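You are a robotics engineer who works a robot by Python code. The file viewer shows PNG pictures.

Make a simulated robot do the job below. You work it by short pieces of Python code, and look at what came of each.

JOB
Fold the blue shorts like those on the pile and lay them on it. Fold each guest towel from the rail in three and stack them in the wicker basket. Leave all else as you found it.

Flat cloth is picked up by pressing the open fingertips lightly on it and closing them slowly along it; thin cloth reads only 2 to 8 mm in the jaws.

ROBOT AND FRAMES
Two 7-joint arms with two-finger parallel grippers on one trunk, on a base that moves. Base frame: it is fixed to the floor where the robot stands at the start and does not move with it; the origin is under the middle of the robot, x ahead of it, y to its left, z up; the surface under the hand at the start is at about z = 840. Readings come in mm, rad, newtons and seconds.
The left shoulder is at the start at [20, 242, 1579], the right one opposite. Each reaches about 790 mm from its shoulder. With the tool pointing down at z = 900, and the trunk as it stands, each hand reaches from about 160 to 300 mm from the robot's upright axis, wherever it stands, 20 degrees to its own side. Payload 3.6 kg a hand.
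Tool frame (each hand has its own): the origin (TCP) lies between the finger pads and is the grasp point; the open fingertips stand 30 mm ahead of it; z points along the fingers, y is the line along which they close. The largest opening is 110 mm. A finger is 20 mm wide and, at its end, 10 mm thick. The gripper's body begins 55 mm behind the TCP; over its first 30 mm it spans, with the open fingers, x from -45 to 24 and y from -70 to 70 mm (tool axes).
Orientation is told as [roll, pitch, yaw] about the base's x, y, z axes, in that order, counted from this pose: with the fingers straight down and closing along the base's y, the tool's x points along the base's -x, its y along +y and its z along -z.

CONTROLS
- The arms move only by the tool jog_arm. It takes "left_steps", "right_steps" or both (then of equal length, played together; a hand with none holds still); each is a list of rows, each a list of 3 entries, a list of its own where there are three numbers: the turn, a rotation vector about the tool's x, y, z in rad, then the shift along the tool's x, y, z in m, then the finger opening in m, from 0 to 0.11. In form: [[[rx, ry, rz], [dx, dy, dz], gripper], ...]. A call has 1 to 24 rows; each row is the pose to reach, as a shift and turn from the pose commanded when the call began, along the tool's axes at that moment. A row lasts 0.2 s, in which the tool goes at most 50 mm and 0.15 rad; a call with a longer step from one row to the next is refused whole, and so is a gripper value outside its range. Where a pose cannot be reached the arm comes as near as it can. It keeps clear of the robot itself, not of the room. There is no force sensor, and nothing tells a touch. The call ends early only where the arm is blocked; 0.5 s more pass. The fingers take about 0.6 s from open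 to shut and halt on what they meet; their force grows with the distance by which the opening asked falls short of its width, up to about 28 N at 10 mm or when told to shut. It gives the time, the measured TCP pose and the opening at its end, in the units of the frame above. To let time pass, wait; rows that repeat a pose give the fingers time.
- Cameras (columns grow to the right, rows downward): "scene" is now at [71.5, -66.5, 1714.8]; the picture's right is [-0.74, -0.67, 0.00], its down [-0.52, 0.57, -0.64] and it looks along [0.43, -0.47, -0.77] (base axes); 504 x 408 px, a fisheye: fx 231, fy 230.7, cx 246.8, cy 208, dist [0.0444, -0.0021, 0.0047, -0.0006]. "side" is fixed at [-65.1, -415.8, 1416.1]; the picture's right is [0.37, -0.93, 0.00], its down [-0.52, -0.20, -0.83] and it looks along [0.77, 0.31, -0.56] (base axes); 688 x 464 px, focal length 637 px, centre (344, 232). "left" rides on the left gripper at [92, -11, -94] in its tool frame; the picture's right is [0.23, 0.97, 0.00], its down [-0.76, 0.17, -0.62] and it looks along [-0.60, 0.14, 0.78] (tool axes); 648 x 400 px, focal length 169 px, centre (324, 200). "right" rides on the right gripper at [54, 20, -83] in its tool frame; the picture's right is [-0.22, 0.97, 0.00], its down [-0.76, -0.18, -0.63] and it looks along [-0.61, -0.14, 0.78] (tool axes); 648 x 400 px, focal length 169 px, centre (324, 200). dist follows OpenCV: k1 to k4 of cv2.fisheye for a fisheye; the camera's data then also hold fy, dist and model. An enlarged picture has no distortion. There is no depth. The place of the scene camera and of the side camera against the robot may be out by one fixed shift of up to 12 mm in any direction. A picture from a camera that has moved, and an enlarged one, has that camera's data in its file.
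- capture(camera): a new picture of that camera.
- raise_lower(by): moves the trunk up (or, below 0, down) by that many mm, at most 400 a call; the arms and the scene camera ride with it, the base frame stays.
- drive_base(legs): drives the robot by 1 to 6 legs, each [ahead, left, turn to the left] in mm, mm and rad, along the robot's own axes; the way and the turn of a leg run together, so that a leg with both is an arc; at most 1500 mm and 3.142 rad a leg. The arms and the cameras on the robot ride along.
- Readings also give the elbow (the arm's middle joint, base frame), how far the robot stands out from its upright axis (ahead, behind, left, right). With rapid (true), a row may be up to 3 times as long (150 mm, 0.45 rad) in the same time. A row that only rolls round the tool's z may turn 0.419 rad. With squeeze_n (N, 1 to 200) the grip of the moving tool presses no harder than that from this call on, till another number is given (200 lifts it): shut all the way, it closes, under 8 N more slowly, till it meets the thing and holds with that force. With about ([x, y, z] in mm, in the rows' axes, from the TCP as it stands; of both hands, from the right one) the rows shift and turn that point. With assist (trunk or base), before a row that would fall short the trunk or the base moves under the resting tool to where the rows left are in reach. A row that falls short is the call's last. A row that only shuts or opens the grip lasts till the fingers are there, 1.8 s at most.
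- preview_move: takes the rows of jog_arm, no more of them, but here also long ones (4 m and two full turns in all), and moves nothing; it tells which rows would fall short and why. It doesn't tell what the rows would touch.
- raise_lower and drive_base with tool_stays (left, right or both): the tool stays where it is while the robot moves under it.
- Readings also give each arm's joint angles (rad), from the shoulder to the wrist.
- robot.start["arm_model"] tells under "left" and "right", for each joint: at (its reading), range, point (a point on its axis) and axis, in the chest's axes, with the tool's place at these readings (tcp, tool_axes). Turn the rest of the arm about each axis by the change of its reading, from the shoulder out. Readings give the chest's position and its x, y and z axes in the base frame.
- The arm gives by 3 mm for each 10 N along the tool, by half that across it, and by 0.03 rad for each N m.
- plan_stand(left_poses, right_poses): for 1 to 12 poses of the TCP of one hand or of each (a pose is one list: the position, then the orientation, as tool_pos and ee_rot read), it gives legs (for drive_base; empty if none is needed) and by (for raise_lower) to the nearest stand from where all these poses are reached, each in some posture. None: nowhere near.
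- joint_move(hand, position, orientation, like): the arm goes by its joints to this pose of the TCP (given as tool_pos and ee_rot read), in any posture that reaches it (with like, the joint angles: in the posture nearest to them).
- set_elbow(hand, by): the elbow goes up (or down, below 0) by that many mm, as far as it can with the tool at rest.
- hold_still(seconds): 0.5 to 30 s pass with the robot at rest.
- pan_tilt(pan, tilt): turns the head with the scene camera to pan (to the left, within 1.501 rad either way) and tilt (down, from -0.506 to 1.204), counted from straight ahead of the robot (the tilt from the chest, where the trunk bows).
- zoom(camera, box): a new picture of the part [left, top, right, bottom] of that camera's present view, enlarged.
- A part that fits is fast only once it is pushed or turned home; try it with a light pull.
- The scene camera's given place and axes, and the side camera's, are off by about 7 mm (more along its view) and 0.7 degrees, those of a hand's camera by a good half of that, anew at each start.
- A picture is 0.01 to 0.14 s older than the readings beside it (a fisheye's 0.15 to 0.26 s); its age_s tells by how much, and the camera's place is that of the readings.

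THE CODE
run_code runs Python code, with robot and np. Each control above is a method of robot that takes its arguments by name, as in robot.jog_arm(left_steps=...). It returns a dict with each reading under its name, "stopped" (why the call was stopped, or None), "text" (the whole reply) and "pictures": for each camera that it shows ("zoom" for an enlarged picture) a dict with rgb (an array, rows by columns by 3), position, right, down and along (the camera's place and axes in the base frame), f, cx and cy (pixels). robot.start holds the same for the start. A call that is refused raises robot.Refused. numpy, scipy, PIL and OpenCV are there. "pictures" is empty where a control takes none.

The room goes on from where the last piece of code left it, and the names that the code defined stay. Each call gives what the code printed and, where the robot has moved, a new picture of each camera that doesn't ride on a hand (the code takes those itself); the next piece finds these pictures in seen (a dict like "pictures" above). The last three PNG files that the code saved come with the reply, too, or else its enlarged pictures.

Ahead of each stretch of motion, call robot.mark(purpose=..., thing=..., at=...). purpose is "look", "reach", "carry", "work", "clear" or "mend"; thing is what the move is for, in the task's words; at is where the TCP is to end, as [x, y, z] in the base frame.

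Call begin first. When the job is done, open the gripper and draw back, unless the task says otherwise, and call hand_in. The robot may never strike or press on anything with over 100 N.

Request:
begin()

```text
The code runs in /workdir/runs/start0.
clock: 0.0
left_tool_pos: [349.8, -18.0, 1083.7]
left_ee_rot: [-0.002, -0.004, 0.003]
left_opening: 110.0
left_joint angles: [0.344, -0.115, -0.798, 1.272, 0.792, -1.939, 1.428]
left_elbow: [143.0, 184.9, 1296.1]
right_tool_pos: [359.2, -443.0, 1081.9]
right_ee_rot: [-0.004, 0.007, 0.0]
right_opening: 110.0
right_joint angles: [0.278, 0.92, -0.654, 1.382, 1.386, -1.442, 0.646]
right_elbow: [97.9, -478.9, 1390.0]
trunk travel left (down, up): [-692.0, 71.0]
robot x, y, heading: [2.1, -2.1, -0.001]
stands out: [420.0, 270.0, 300.0, 550.0]
chest position: [0.8, -0.3, 1578.7]
chest axes: [[1.0, 0.0, -0.0016], [0.0, 1.0, 0.0002], [0.0016, -0.0002, 1.0]]
head pan, tilt: [-0.831, 0.878]
at 0 s; pictures: scene, side
```

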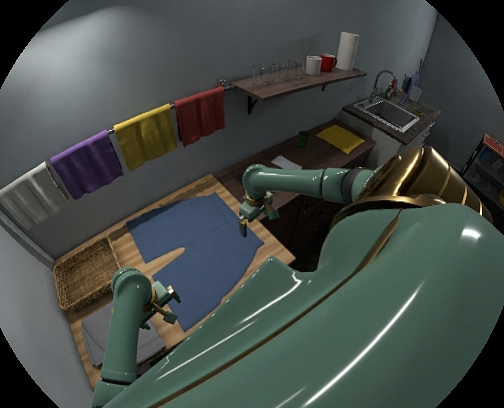

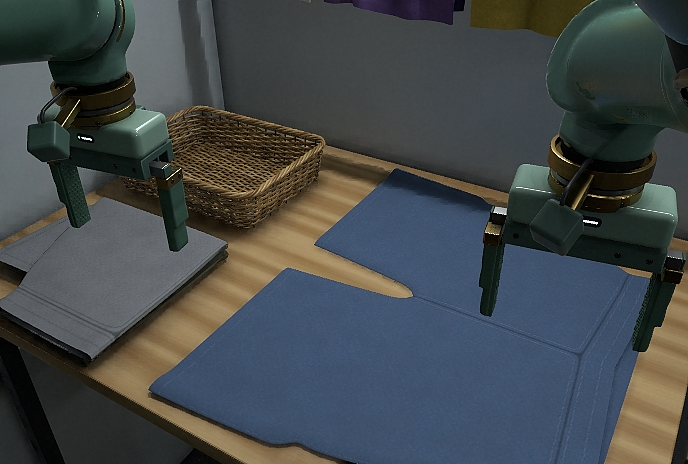

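```python
from PIL import Image
import cv2
def save(p,name,scale=1):
    im=Image.fromarray(np.asarray(p['rgb']).astype(np.uint8))
    if scale!=1: im=im.resize((int(im.width*scale),int(im.height*scale)),Image.LANCZOS)
    im.save(name)
print(robot.start.keys())
for k,v in robot.start['pictures'].items():
    print(k,{a:b for a,b in v.items() if a!='rgb'})
print(robot.start['arm_model'])
sc=robot.start['pictures']['scene']
save(sc,'scene0.png',3)
l=robot.capture(camera='left'); r=robot.capture(camera='right')
print(l.keys())
save(l['pictures']['left'],'l0.png',2);save(r['pictures']['right'],'r0.png',2)
print({a:b for a,b in l['pictures']['left'].items() if a!='rgb'})
print({a:b for a,b in r['pictures']['right'].items() if a!='rgb'})
```

```text
dict_keys(['stopped', 'text', 'clock', 'left_tool_pos', 'left_ee_rot', 'left_opening', 'left_joint angles', 'left_elbow', 'right_tool_pos', 'right_ee_rot', 'right_opening', 'right_joint angles', 'right_elbow', 'trunk travel left (down, up)', 'robot x, y, heading', 'stands out', 'chest position', 'chest axes', 'head pan, tilt', 'pictures', 'arm_model'])
scene {'position': array([  71.5,  -66.5, 1714.8]), 'right': array([-7.384e-01, -6.744e-01,  1.000e-04]), 'down': array([-0.5194,  0.5686, -0.6379]), 'along': array([ 0.4302, -0.4711, -0.7701]), 'f': 231.0, 'cx': 246.8, 'cy': 208.0, 'fy': 230.7, 'dist': array([ 0.0444, -0.0021,  0.0047, -0.0006]), 'model': 'fisheye', 'age_s': 0.164}
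right {'position': array([ 306.2, -422.4, 1165.4]), 'right': array([ 0.2244,  0.9745, -0.0028]), 'down': array([ 0.7625, -0.1738,  0.6231]), 'along': array([ 0.6067, -0.142 , -0.7822]), 'f': 169.3, 'cx': 324.0, 'cy': 200.0, 'age_s': 0.047}
left {'position': array([ 257.1,  -28.9, 1175.9]), 'right': array([-2.288e-01,  9.735e-01,  2.000e-04]), 'down': array([0.7624, 0.1791, 0.6218]), 'along': array([ 0.6052,  0.1425, -0.7832]), 'f': 169.3, 'cx': 324.0, 'cy': 200.0, 'age_s': 0.04}
side {'position': array([ -65.1, -415.8, 1416.1]), 'right': array([ 0.3672, -0.9302,  0.    ]), 'down': array([-0.5174, -0.2042, -0.831 ]), 'along': array([ 0.773 ,  0.3051, -0.5562]), 'f': 637.4, 'cx': 344.0, 'cy': 232.0, 'age_s': 0.116}
{'left': {'at': [0.344, -0.11589, -0.79744, 1.27147, 0.79325, -1.93889, 1.42803], 'range': [[-1.15192, 2.96706], [-0.40143, 2.56563], [-2.56563, 2.56563], [0.03491, 2.51327], [-2.86234, 2.86234], [-2.86234, 2.86234], [-3.00197, 3.00197]], 'point': [[19.6, 174.0, 0.2], [19.6, 242.1, 0.2], [50.9, 231.2, -87.3], [142.5, 185.2, -282.3], [211.0, 122.3, -308.9], [348.2, -17.4, -304.1], [348.5, -17.4, -359.1]], 'axis': [[0.0, -1.0, 0.0002], [0.9413, 0.0001, 0.3376], [-0.3353, 0.1159, 0.9349], [-0.7008, -0.6939, -0.1653], [-0.7005, 0.7133, -0.0243], [-0.8593, -0.1257, 0.4958], [-0.0053, 0.0015, 1.0]], 'slides': [False, False, False, False, False, False, False], 'tcp': [349.2, -17.6, -494.1], 'tool_axes': [[-1.0, -0.0038, -0.0053], [-0.0038, 1.0, -0.0015], [0.0053, -0.0015, -1.0]]}, 'right': {'at': [0.27786, 0.91909, -0.6545, 1.383, 1.38562, -1.44234, 0.64525], 'range': [[-1.15192, 2.96706], [-0.40143, 2.56563], [-2.56563, 2.56563], [0.03491, 2.51327], [-2.86234, 2.86234], [-2.86234, 2.86234], [-3.00197, 3.00197]], 'point': [[19.6, -173.3, 0.3], [19.6, -241.4, 0.3], [35.1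, -315.8, -54.3], [97.6, -478.7, -188.8], [181.5, -483.7, -236.6], [359.9, -441.8, -305.6], [359.6, -441.9, -360.6]], 'axis': [[0.0, -1.0, 0.0002], [-0.9615, -0.0001, -0.2746], [0.1666, -0.7952, -0.5831], [0.4121, -0.481, 0.7738], [0.9111, 0.2142, -0.3521], [0.5184, -0.6931, -0.5009], [-0.0056, -0.0032, -1.0]], 'slides': [False, False, False, False, False, False, False], 'tcp': [358.9, -442.4, -495.6], 'tool_axes': [[-1.0, -0.0005, 0.0056], [-0.0006, 1.0, -0.0032], [-0.0056, -0.0032, -1.0]]}}
dict_keys(['stopped', 'text', 'taken', 'pictures'])
{'position': array([ 257.1,  -28.9, 1175.9]), 'right': array([-2.288e-01,  9.735e-01,  2.000e-04]), 'down': array([0.7624, 0.1791, 0.6218]), 'along': array([ 0.6052,  0.1425, -0.7832]), 'f': 169.3, 'cx': 324.0, 'cy': 200.0, 'age_s': 0.04}
{'position': array([ 306.2, -422.4, 1165.4]), 'right': array([ 0.2244,  0.9745, -0.0028]), 'down': array([ 0.7625, -0.1738,  0.6231]), 'along': array([ 0.6067, -0.142 , -0.7822]), 'f': 169.3, 'cx': 324.0, 'cy': 200.0, 'age_s': 0.047}
at 0 s; pictures: scene0.png, l0.png, r0.png
```

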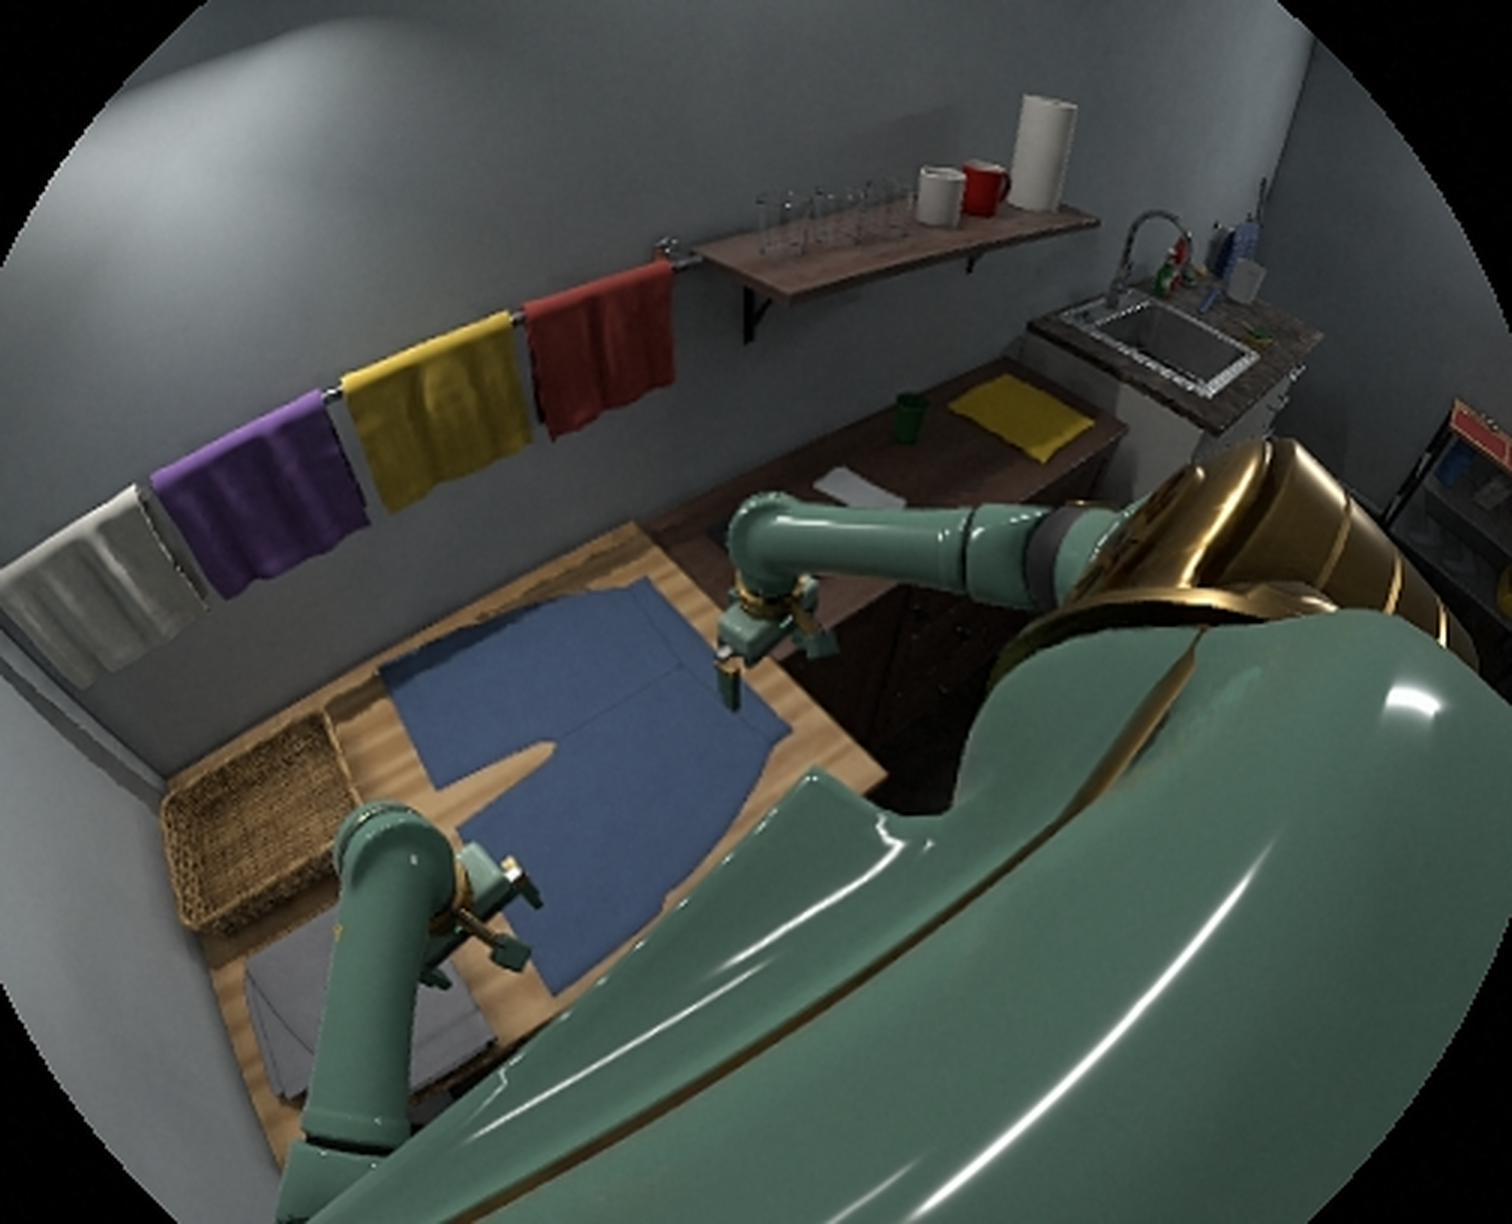

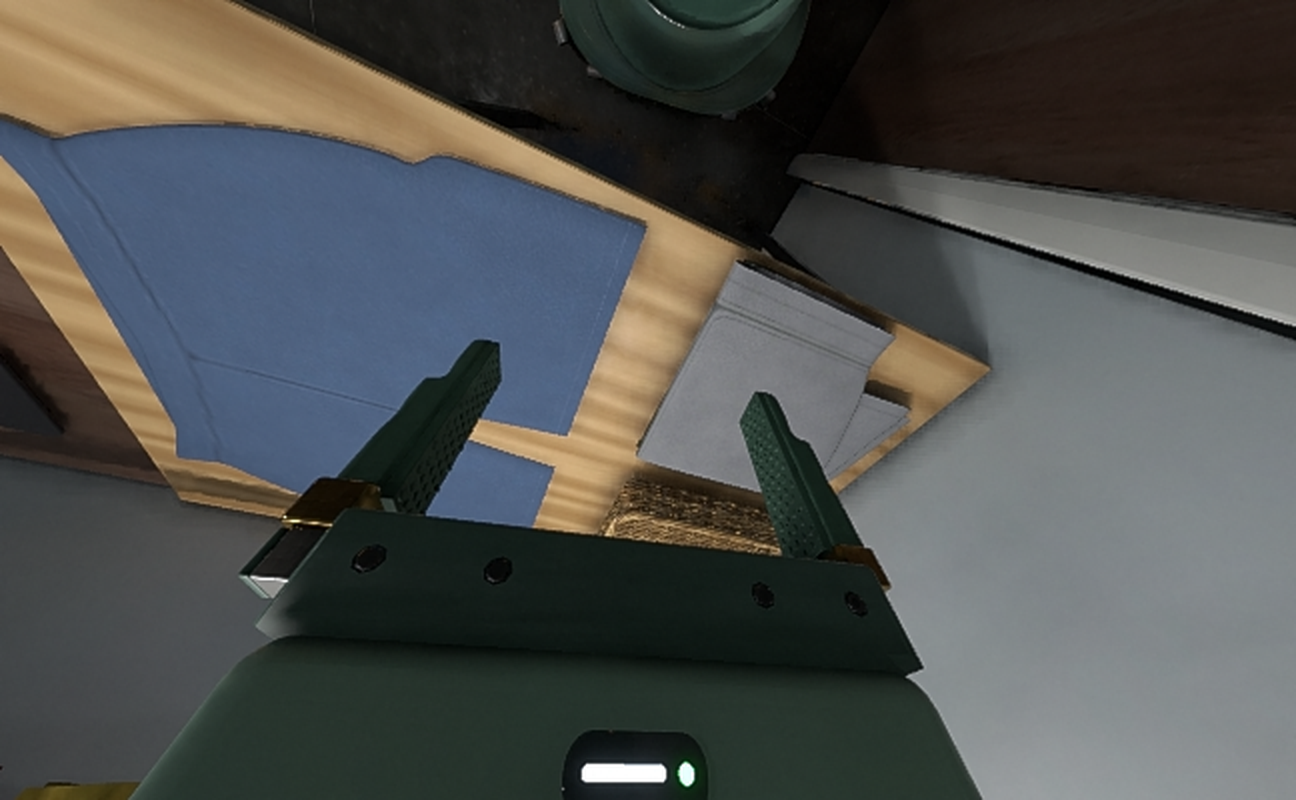

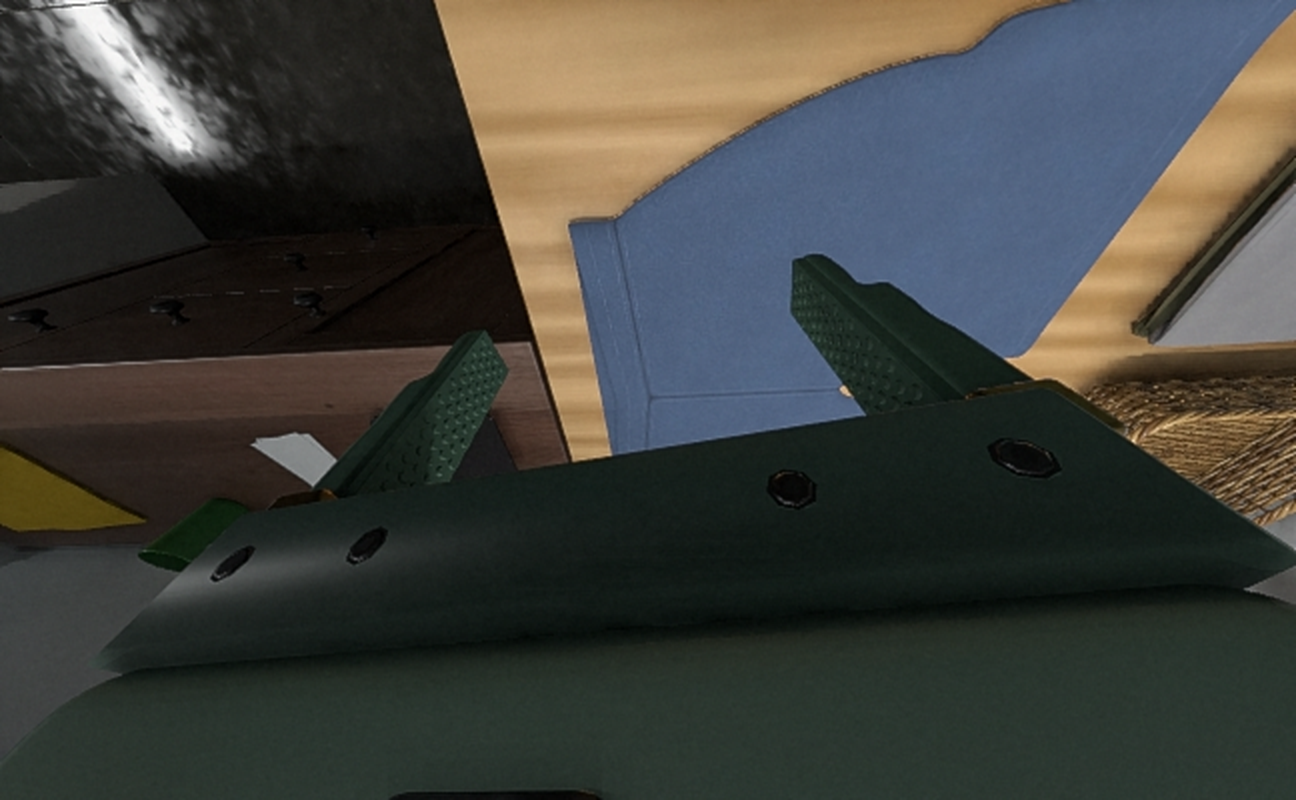

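```python
def zoom(cam,box,name=None,scale=1):
    z=robot.zoom(camera=cam,box=box)['pictures']['zoom']
    if name: save(z,name,scale)
    return z
z1=zoom('side',[0,170,260,380],'z1.png',1.5)
print({a:b for a,b in z1.items() if a!='rgb'}, z1['rgb'].shape)
z2=zoom('left',[300,100,480,270],'z2.png',1.5)
save(robot.start['pictures']['side'],'side0.png',2)
```

```text
{'position': array([ -65.1, -415.8, 1416.1]), 'right': array([ 0.3672, -0.9302,  0.    ]), 'down': array([-0.5174, -0.2042, -0.831 ]), 'along': array([ 0.773 ,  0.3051, -0.5562]), 'f': 1408.4, 'cx': 760.1, 'cy': 137.0, 'age_s': 0.116} (464, 688, 3)
at 0 s; pictures: z1.png, z2.png, side0.png
```

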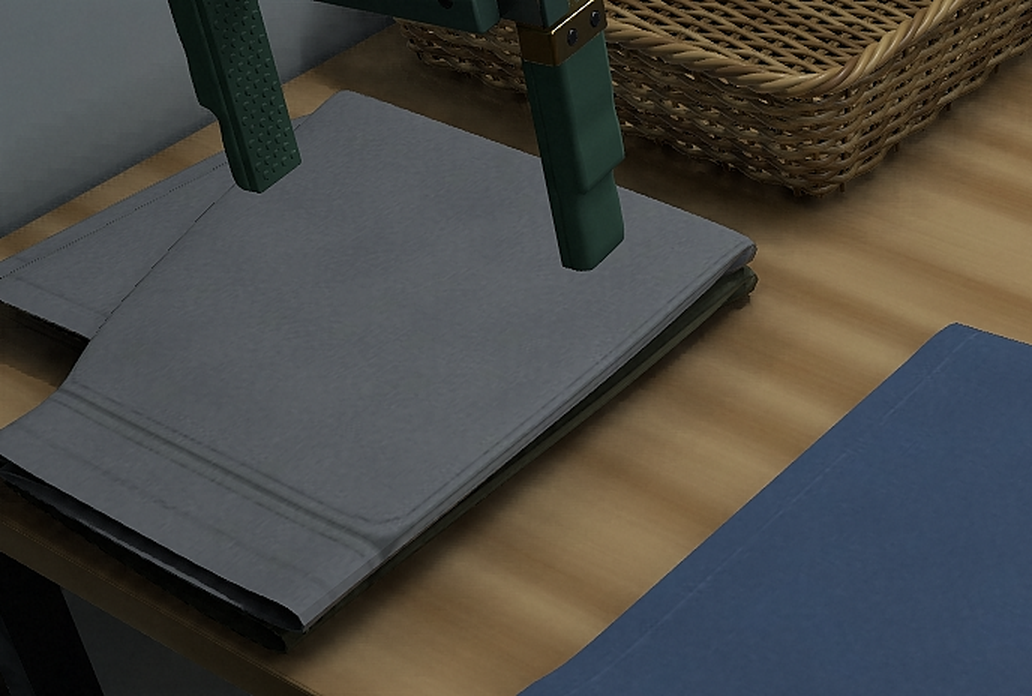

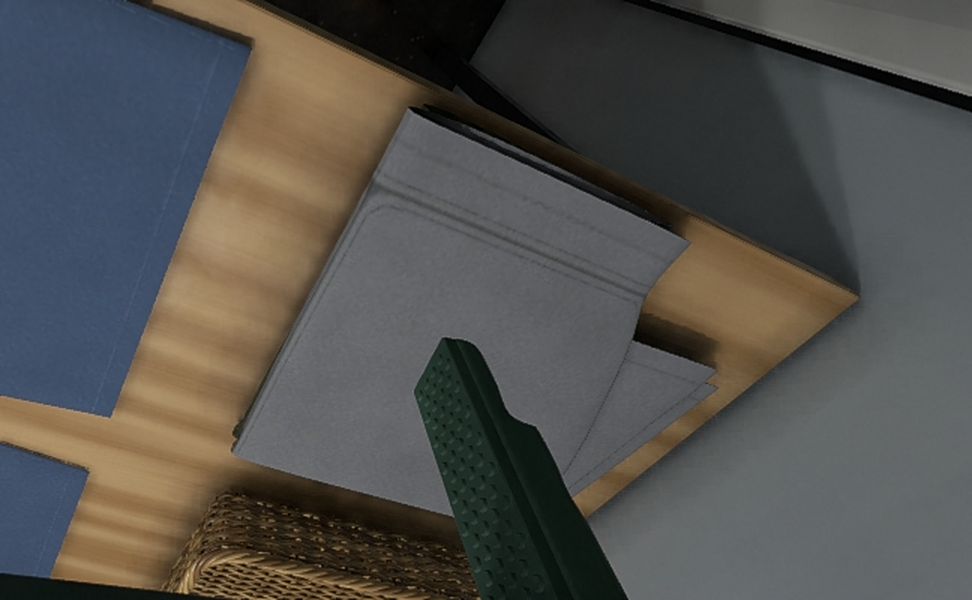

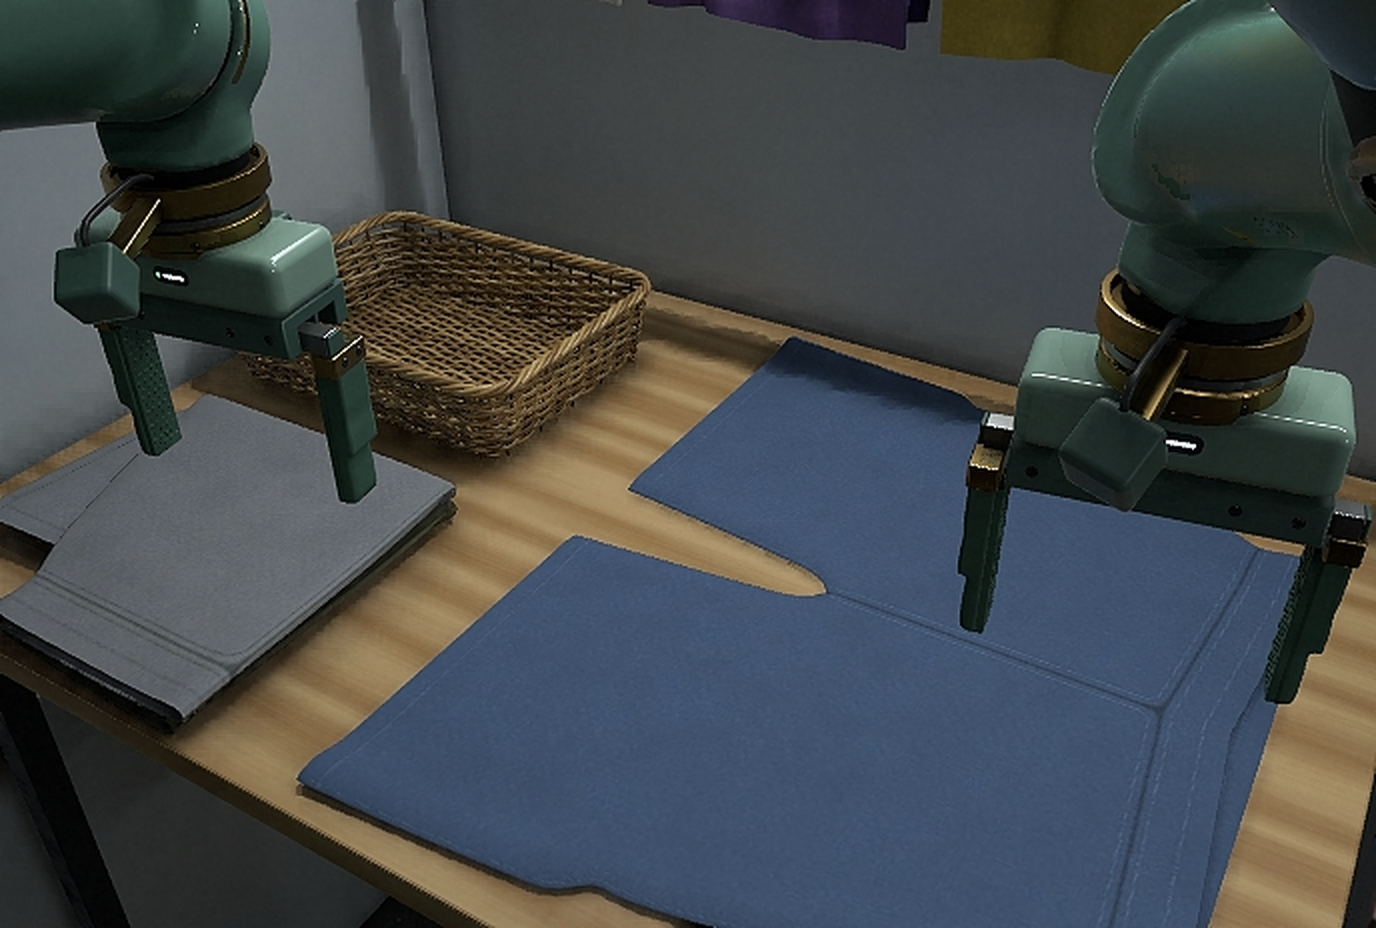

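```python
def proj(p,P):
    P=np.asarray(P,float); d=P-np.asarray(p['position'])
    x=d@np.asarray(p['right']); y=d@np.asarray(p['down']); z=d@np.asarray(p['along'])
    if p.get('model')=='fisheye':
        r=np.hypot(x,y); th=np.arctan2(r,z); k=p['dist']
        td=th*(1+k[0]*th**2+k[1]*th**4+k[2]*th**6+k[3]*th**8)
        s=td/np.maximum(r,1e-9)
        return np.stack([p['cx']+p['f']*x*s,p['cy']+p.get('fy',p['f'])*y*s],-1)
    z=np.where(z>1,z,1e-6)
    return np.stack([p['cx']+p['f']*x/z,p['cy']+p['f']*y/z],-1)
def ray(p,u,v):
    x=(u-p['cx'])/p['f']; y=(v-p['cy'])/p.get('fy',p['f'])
    if p.get('model')=='fisheye':
        td=np.hypot(x,y); th=td; k=p['dist']
        for i in range(20):
            th=td/(1+k[0]*th**2+k[1]*th**4+k[2]*th**6+k[3]*th**8)
        s=np.sin(th)/max(td,1e-9); d=np.array([x*s,y*s,np.cos(th)])
    else: d=np.array([x,y,1.])
    D=d[0]*np.asarray(p['right'])+d[1]*np.asarray(p['down'])+d[2]*np.asarray(p['along'])
    return np.asarray(p['position'],float),D/np.linalg.norm(D)
def hit(p,u,v,z=840,ax=2):
    o,d=ray(p,u,v); return o+d*(z-o[ax])/d[ax]
def tri(*obs):
    A=np.zeros((3,3));b=np.zeros(3); rs=[]
    for p,u,v in obs:
        o,d=ray(p,u,v); M=np.eye(3)-np.outer(d,d); A+=M;b+=M@o; rs.append((o,d))
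    X=np.linalg.solve(A,b)
    return X.round(1),[round(float(np.linalg.norm(np.cross(X-o,d))),1) for o,d in rs]
def ortho(p,name=None,z=840,xr=(150,950),yr=(-700,500),s=1.2,grid=50,gain=1.0,pts=None):
    W=int((yr[1]-yr[0])*s);H=int((xr[1]-xr[0])*s)
    Y=yr[1]-np.arange(W)/s; X=xr[1]-np.arange(H)/s
    XX,YY=np.meshgrid(X,Y,indexing='ij')
    uv=proj(p,np.stack([XX,YY,np.full_like(XX,z)],-1)).astype(np.float32)
    im=cv2.remap(np.asarray(p['rgb']).astype(np.uint8),uv[...,0]-0.5,uv[...,1]-0.5,cv2.INTER_CUBIC)
    im=np.clip(im*gain,0,255).astype(np.uint8)
    if grid:
        ov=im.copy()
        for x in range(int(np.ceil(xr[0]/grid))*grid,int(xr[1]),grid):
            r=int(round((xr[1]-x)*s)); cv2.line(ov,(0,r),(W,r),(255,255,255),1)
        for y in range(int(np.ceil(yr[0]/grid))*grid,int(yr[1]),grid):
            c=int(round((yr[1]-y)*s)); cv2.line(ov,(c,0),(c,H),(255,255,255),1)
        im=cv2.addWeighted(ov,0.25,im,0.75,0)
        for x in range(int(np.ceil(xr[0]/grid))*grid,int(xr[1]),grid):
            r=int(round((xr[1]-x)*s)); cv2.putText(im,str(x),(2,r-2),0,0.42,(255,255,0),1)
        for y in range(int(np.ceil(yr[0]/grid))*grid,int(yr[1]),grid):
            c=int(round((yr[1]-y)*s)); cv2.putText(im,str(y),(c+1,12),0,0.42,(255,255,0),1)
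    if pts is not None:
        for q in pts: cv2.circle(im,(int((yr[1]-q[1])*s),int((xr[1]-q[0])*s)),4,(255,0,0),1)
    if name: Image.fromarray(im).save(name)
    return im
P0=robot.start['pictures']
ortho(P0['side'],'o1.png',gain=1.4);ortho(P0['scene'],'o2.png',gain=1.4);ortho(P0['left'],'o3.png');
```

```text
at 0 s; pictures: o1.png, o2.png, o3.png
```

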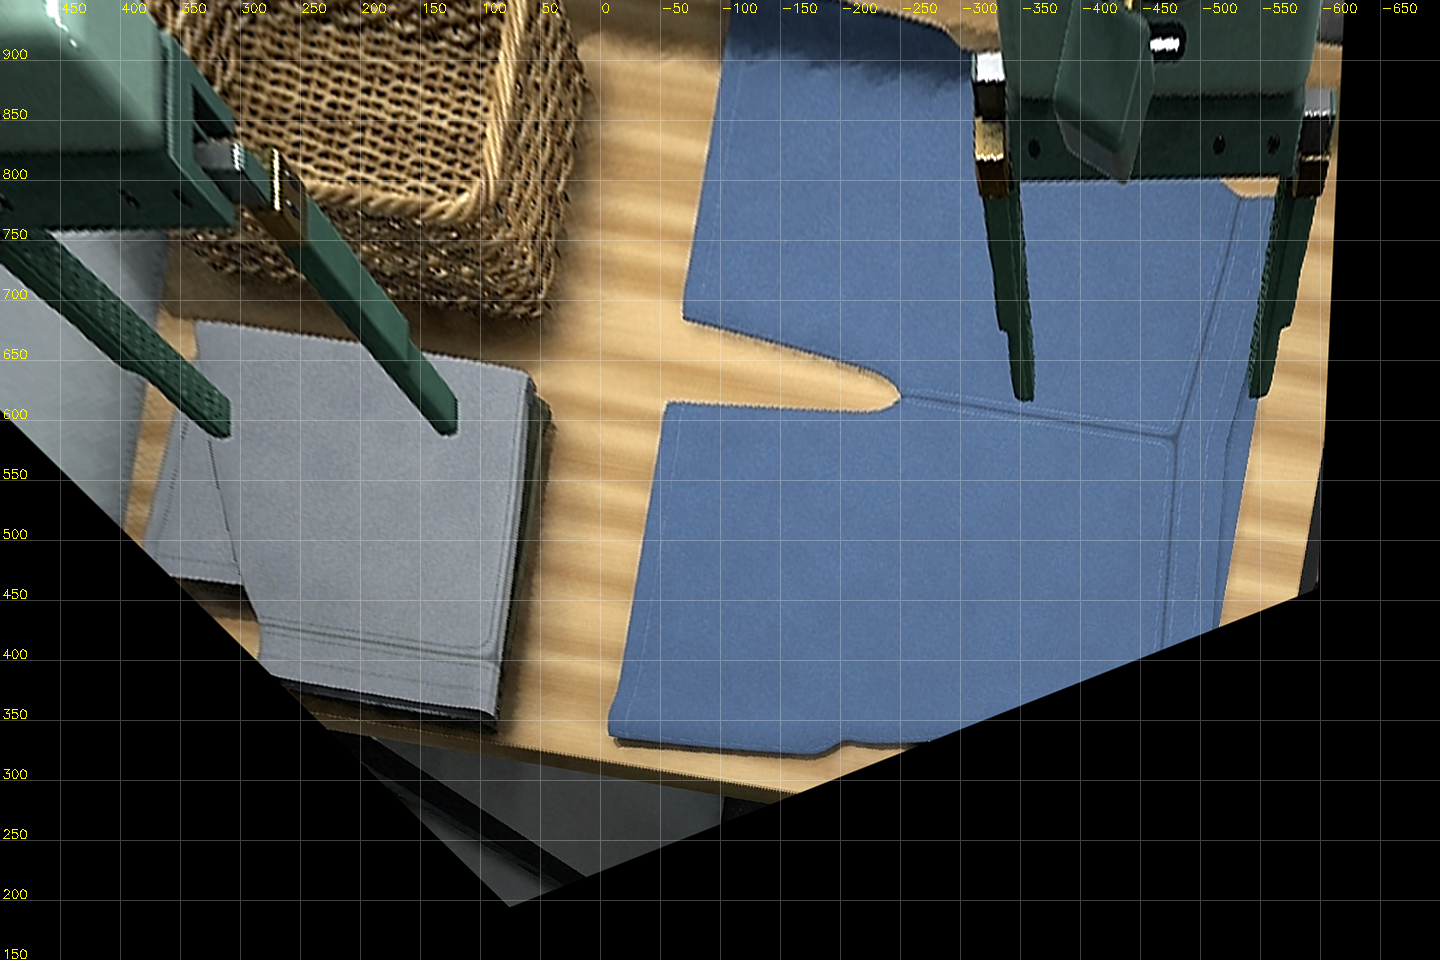

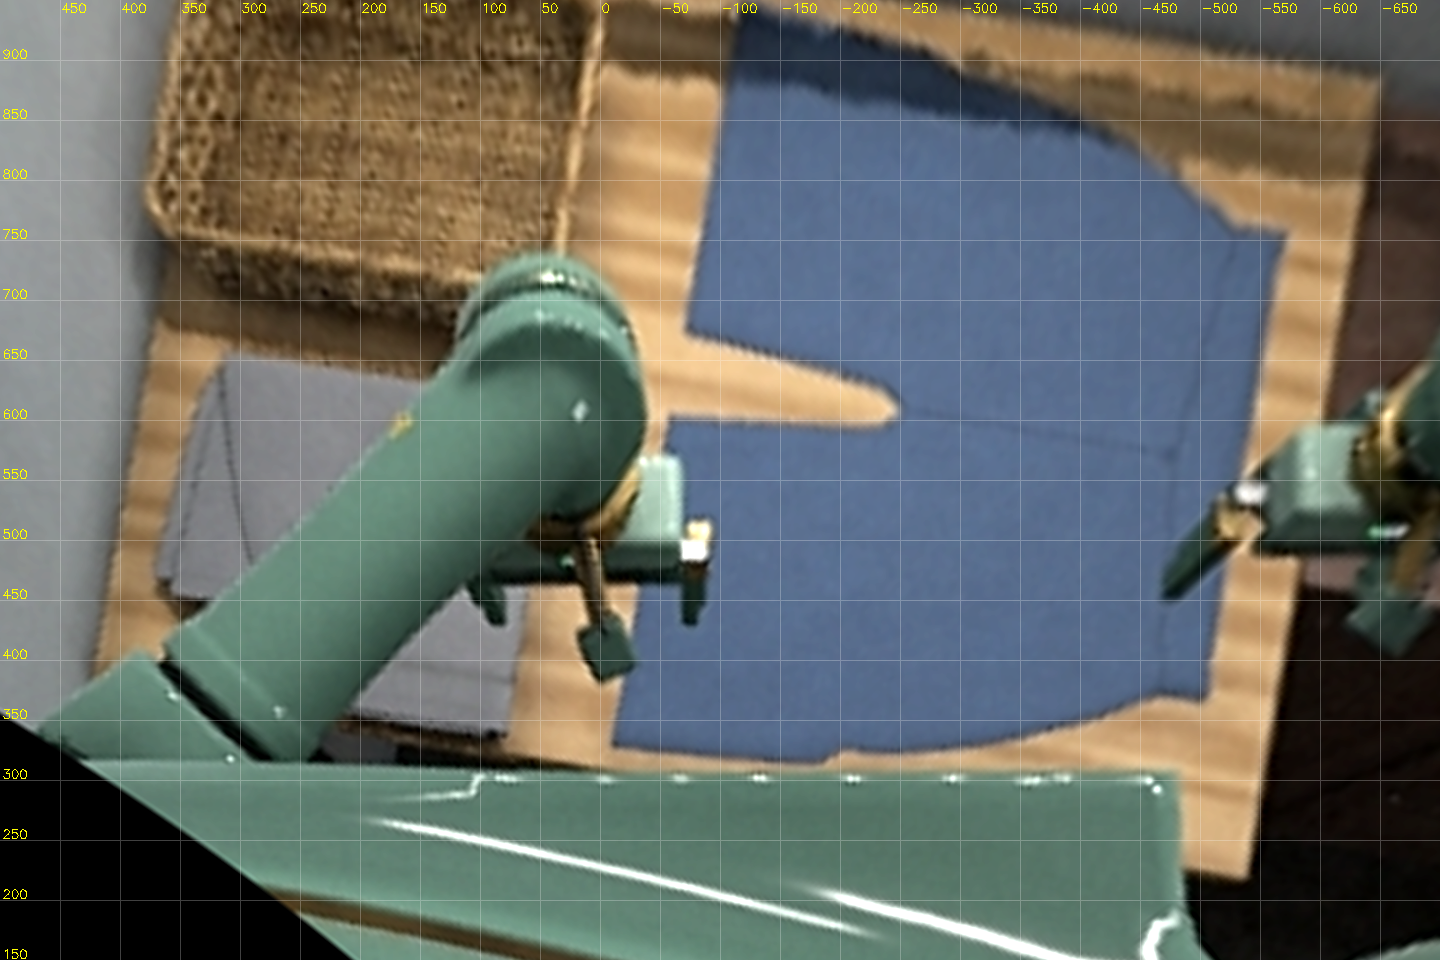

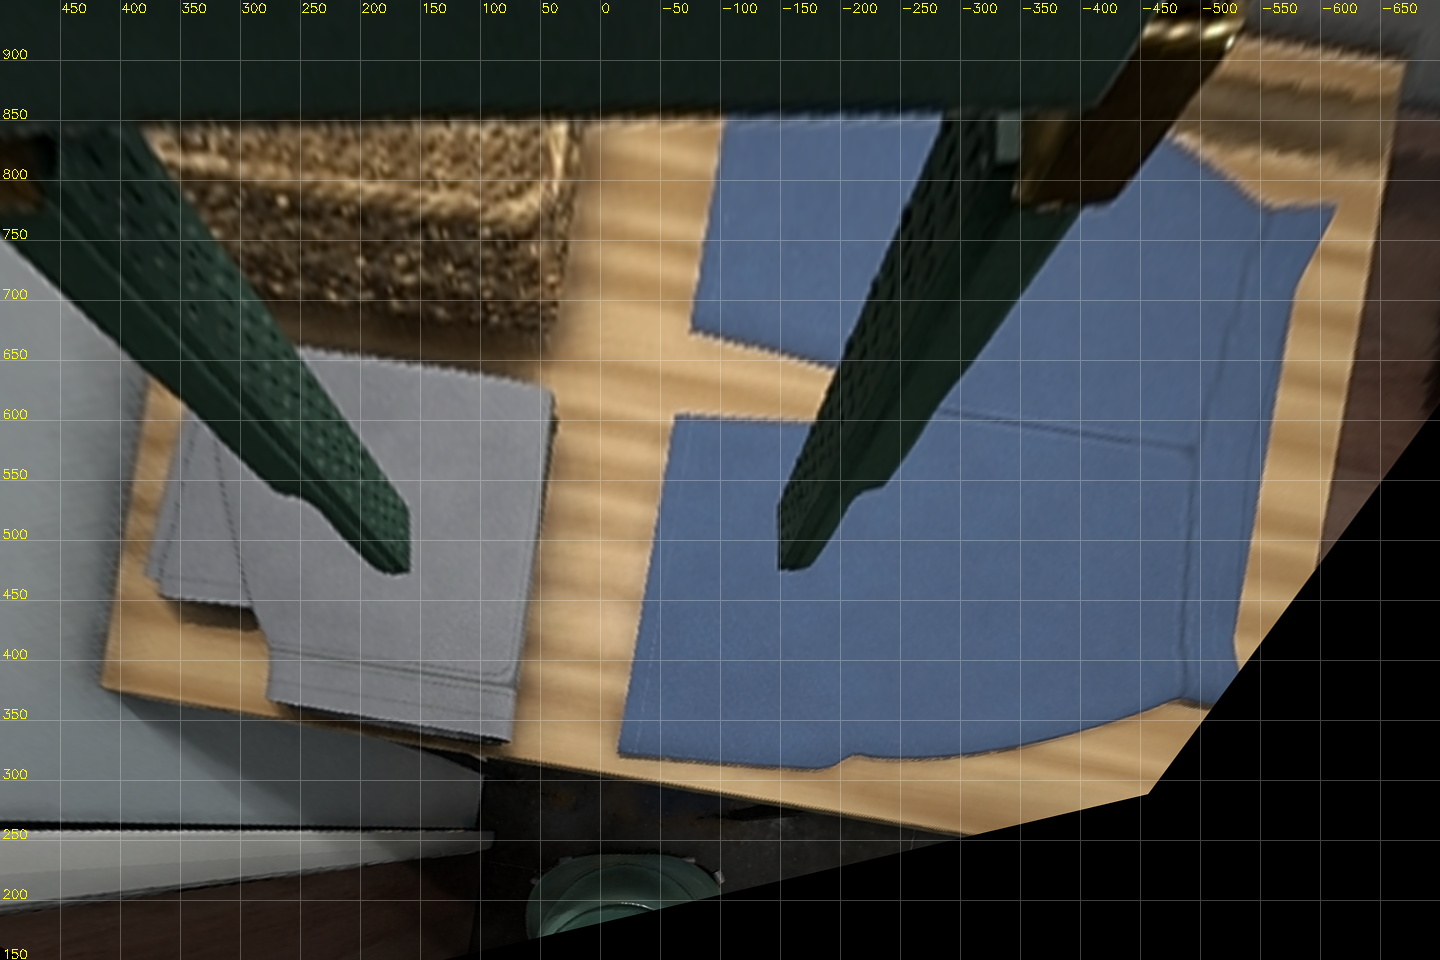

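```python
def zs(cam,box,name,scale=1.6,gain=1.0,gamma=1.0):
    z=robot.zoom(camera=cam,box=box)['pictures']['zoom']
    a=np.asarray(z['rgb']).astype(float)/255
    a=np.clip(a*gain,0,1)**gamma
    im=Image.fromarray((a*255).astype(np.uint8)); im=im.resize((int(im.width*scale),int(im.height*scale)),Image.LANCZOS); im.save(name)
    return z
za=zs('side',[0,270,150,380],'z1.png',1.8,1.6,0.6)
zb=zs('side',[130,220,250,310],'z2.png',1.8,1.6,0.6)
zc=zs('left',[360,120,470,230],'z3.png',1.8,1.3,0.6)
```

```text
at 0 s; pictures: z1.png, z2.png, z3.png
```

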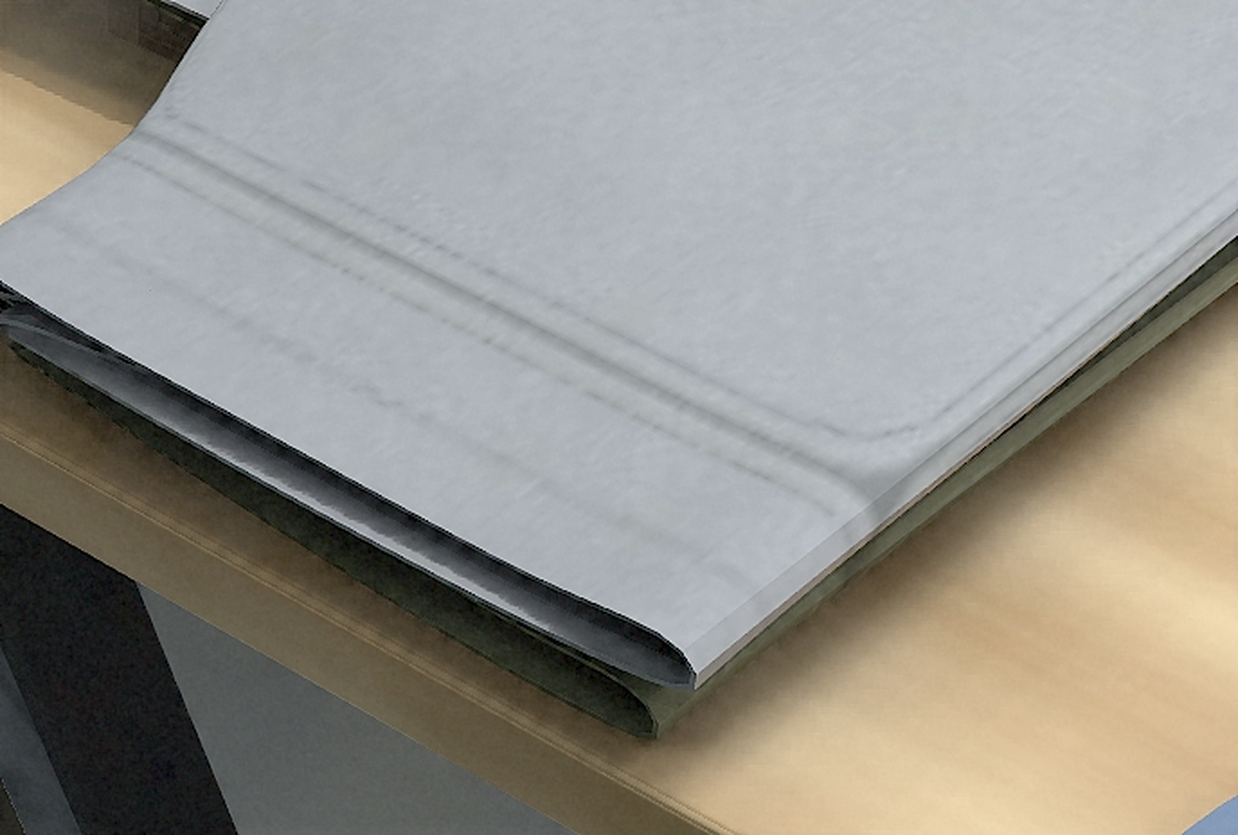

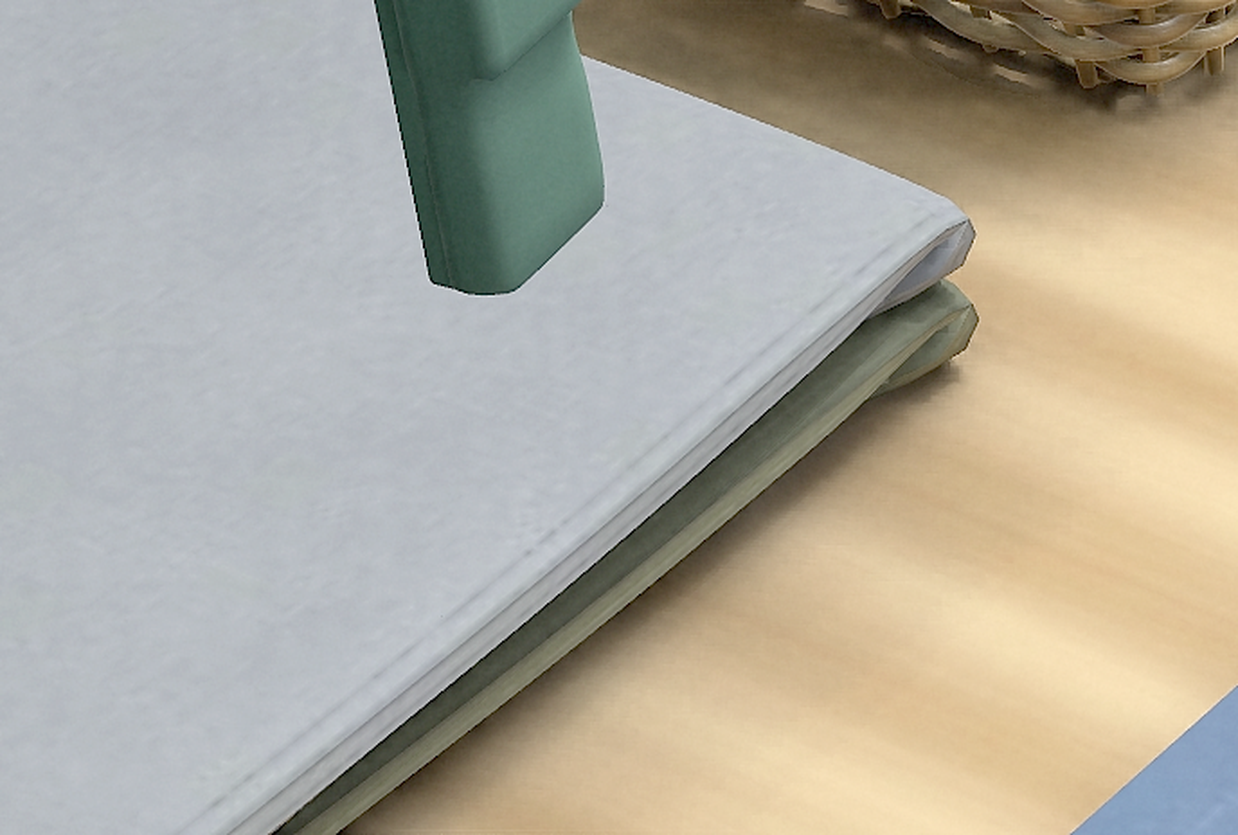

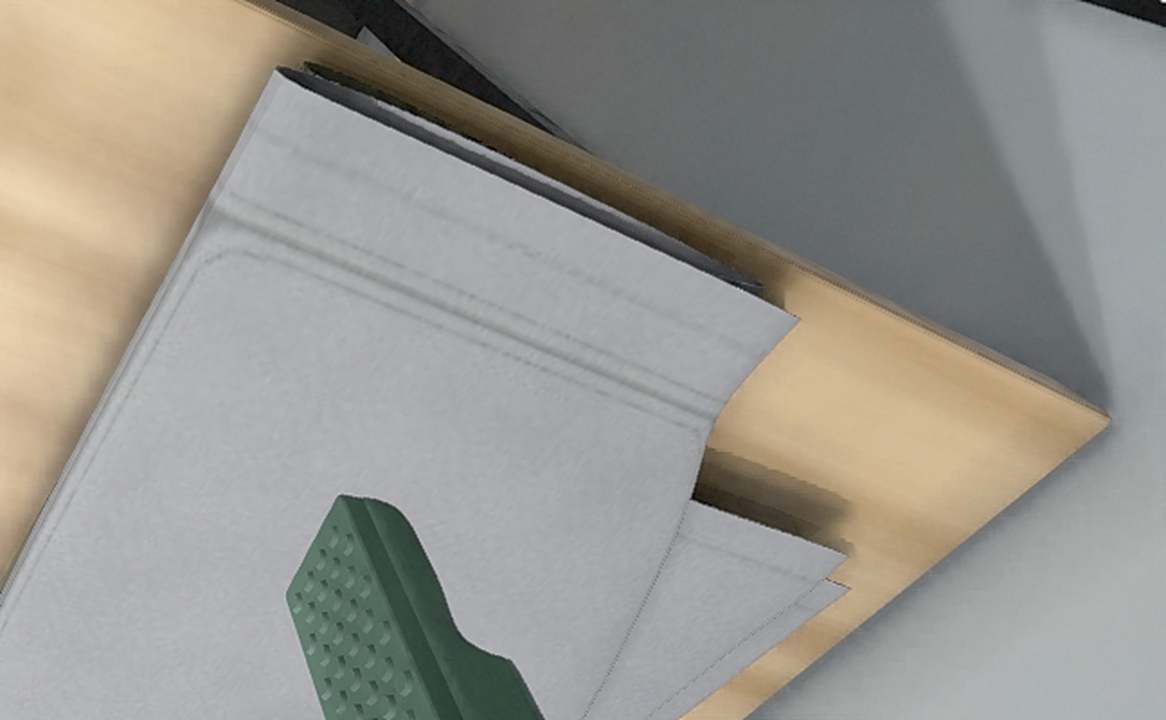

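```python
print('waist fold corner',tri((za,668/1.8,642/1.8),(zc,279/1.8,70/1.8)))
print('green waist corner',tri((za,655/1.8,735/1.8),(zc,305/1.8,65/1.8)))
print('far fold corner',tri((zb,950/1.8,205/1.8),(z2,236/1.5,452/1.5)))
print('waist outer', tri((z1,0/1.5,440/1.5),(zc,800/1.8,318/1.8)))
print('seam outer', tri((za,135/1.8,130/1.8),(zc,712/1.8,425/1.8)))
print('hem/hip', tri((z1,92/1.5,340/1.5),(zc,692/1.8,498/1.8)))
S=P0['side'];L=P0['left'];R=P0['right'];C=P0['scene']
print('near hem outer',tri((S,298/2,778/2),(L,647/2,224/2),(C,555/3,995/3)))
print('near hem inner',tri((S,574/2,536/2),(L,569/2,435/2),(C,459/3,829/3)))
print('far hem inner',tri((S,629/2,489/2),(L,554/2,466/2),(C,437/3,790/3)))
print('seam V',tri((S,1160/2,709/2),(L,192/2,357/2),(R,651/2,399/2),(C,682/3,664/3)))
print('waist near',tri((R,570/2,222/2),(C,792/3,731/3)))
t1=zs('scene',[0,120,130,240],'z1.png',1.8,1.3,0.8)
t2=zs('scene',[100,60,240,180],'z2.png',1.8,1.3,0.8)
t3=zs('side',[250,0,600,120],'z3.png',1.8,1.6,0.8)
```

```text
waist fold corner (array([324.3,  61.1, 883.9]), [2.2, 2.2])
green waist corner (array([328.6,  76.6, 853.7]), [2.9, 2.9])
far fold corner (array([593.3,  35.6, 872.2]), [4.5, 4.5])
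waist outer (array([351.6, 223.5, 893.5]), [5.3, 5.3])
seam outer (array([393.8, 236. , 882.1]), [2.2, 2.2])
hem/hip (array([417.9, 241.2, 888. ]), [3.0, 3.0])
near hem outer (array([323.1, -16.1, 856.4]), [5.0, 5.4, 3.0])
near hem inner (array([597.1, -61. , 848.1]), [5.2, 3.2, 2.2])
far hem inner (array([670.7, -74.1, 846. ]), [4.4, 4.2, 2.4])
seam V (array([ 562.1, -475.6,  852.3]), [7.0, 1.1, 10.9, 4.0])
waist near (array([ 352.4, -491.9,  868.9]), [6.4, 6.4])
at 0 s; pictures: z1.png, z2.png, z3.png
```

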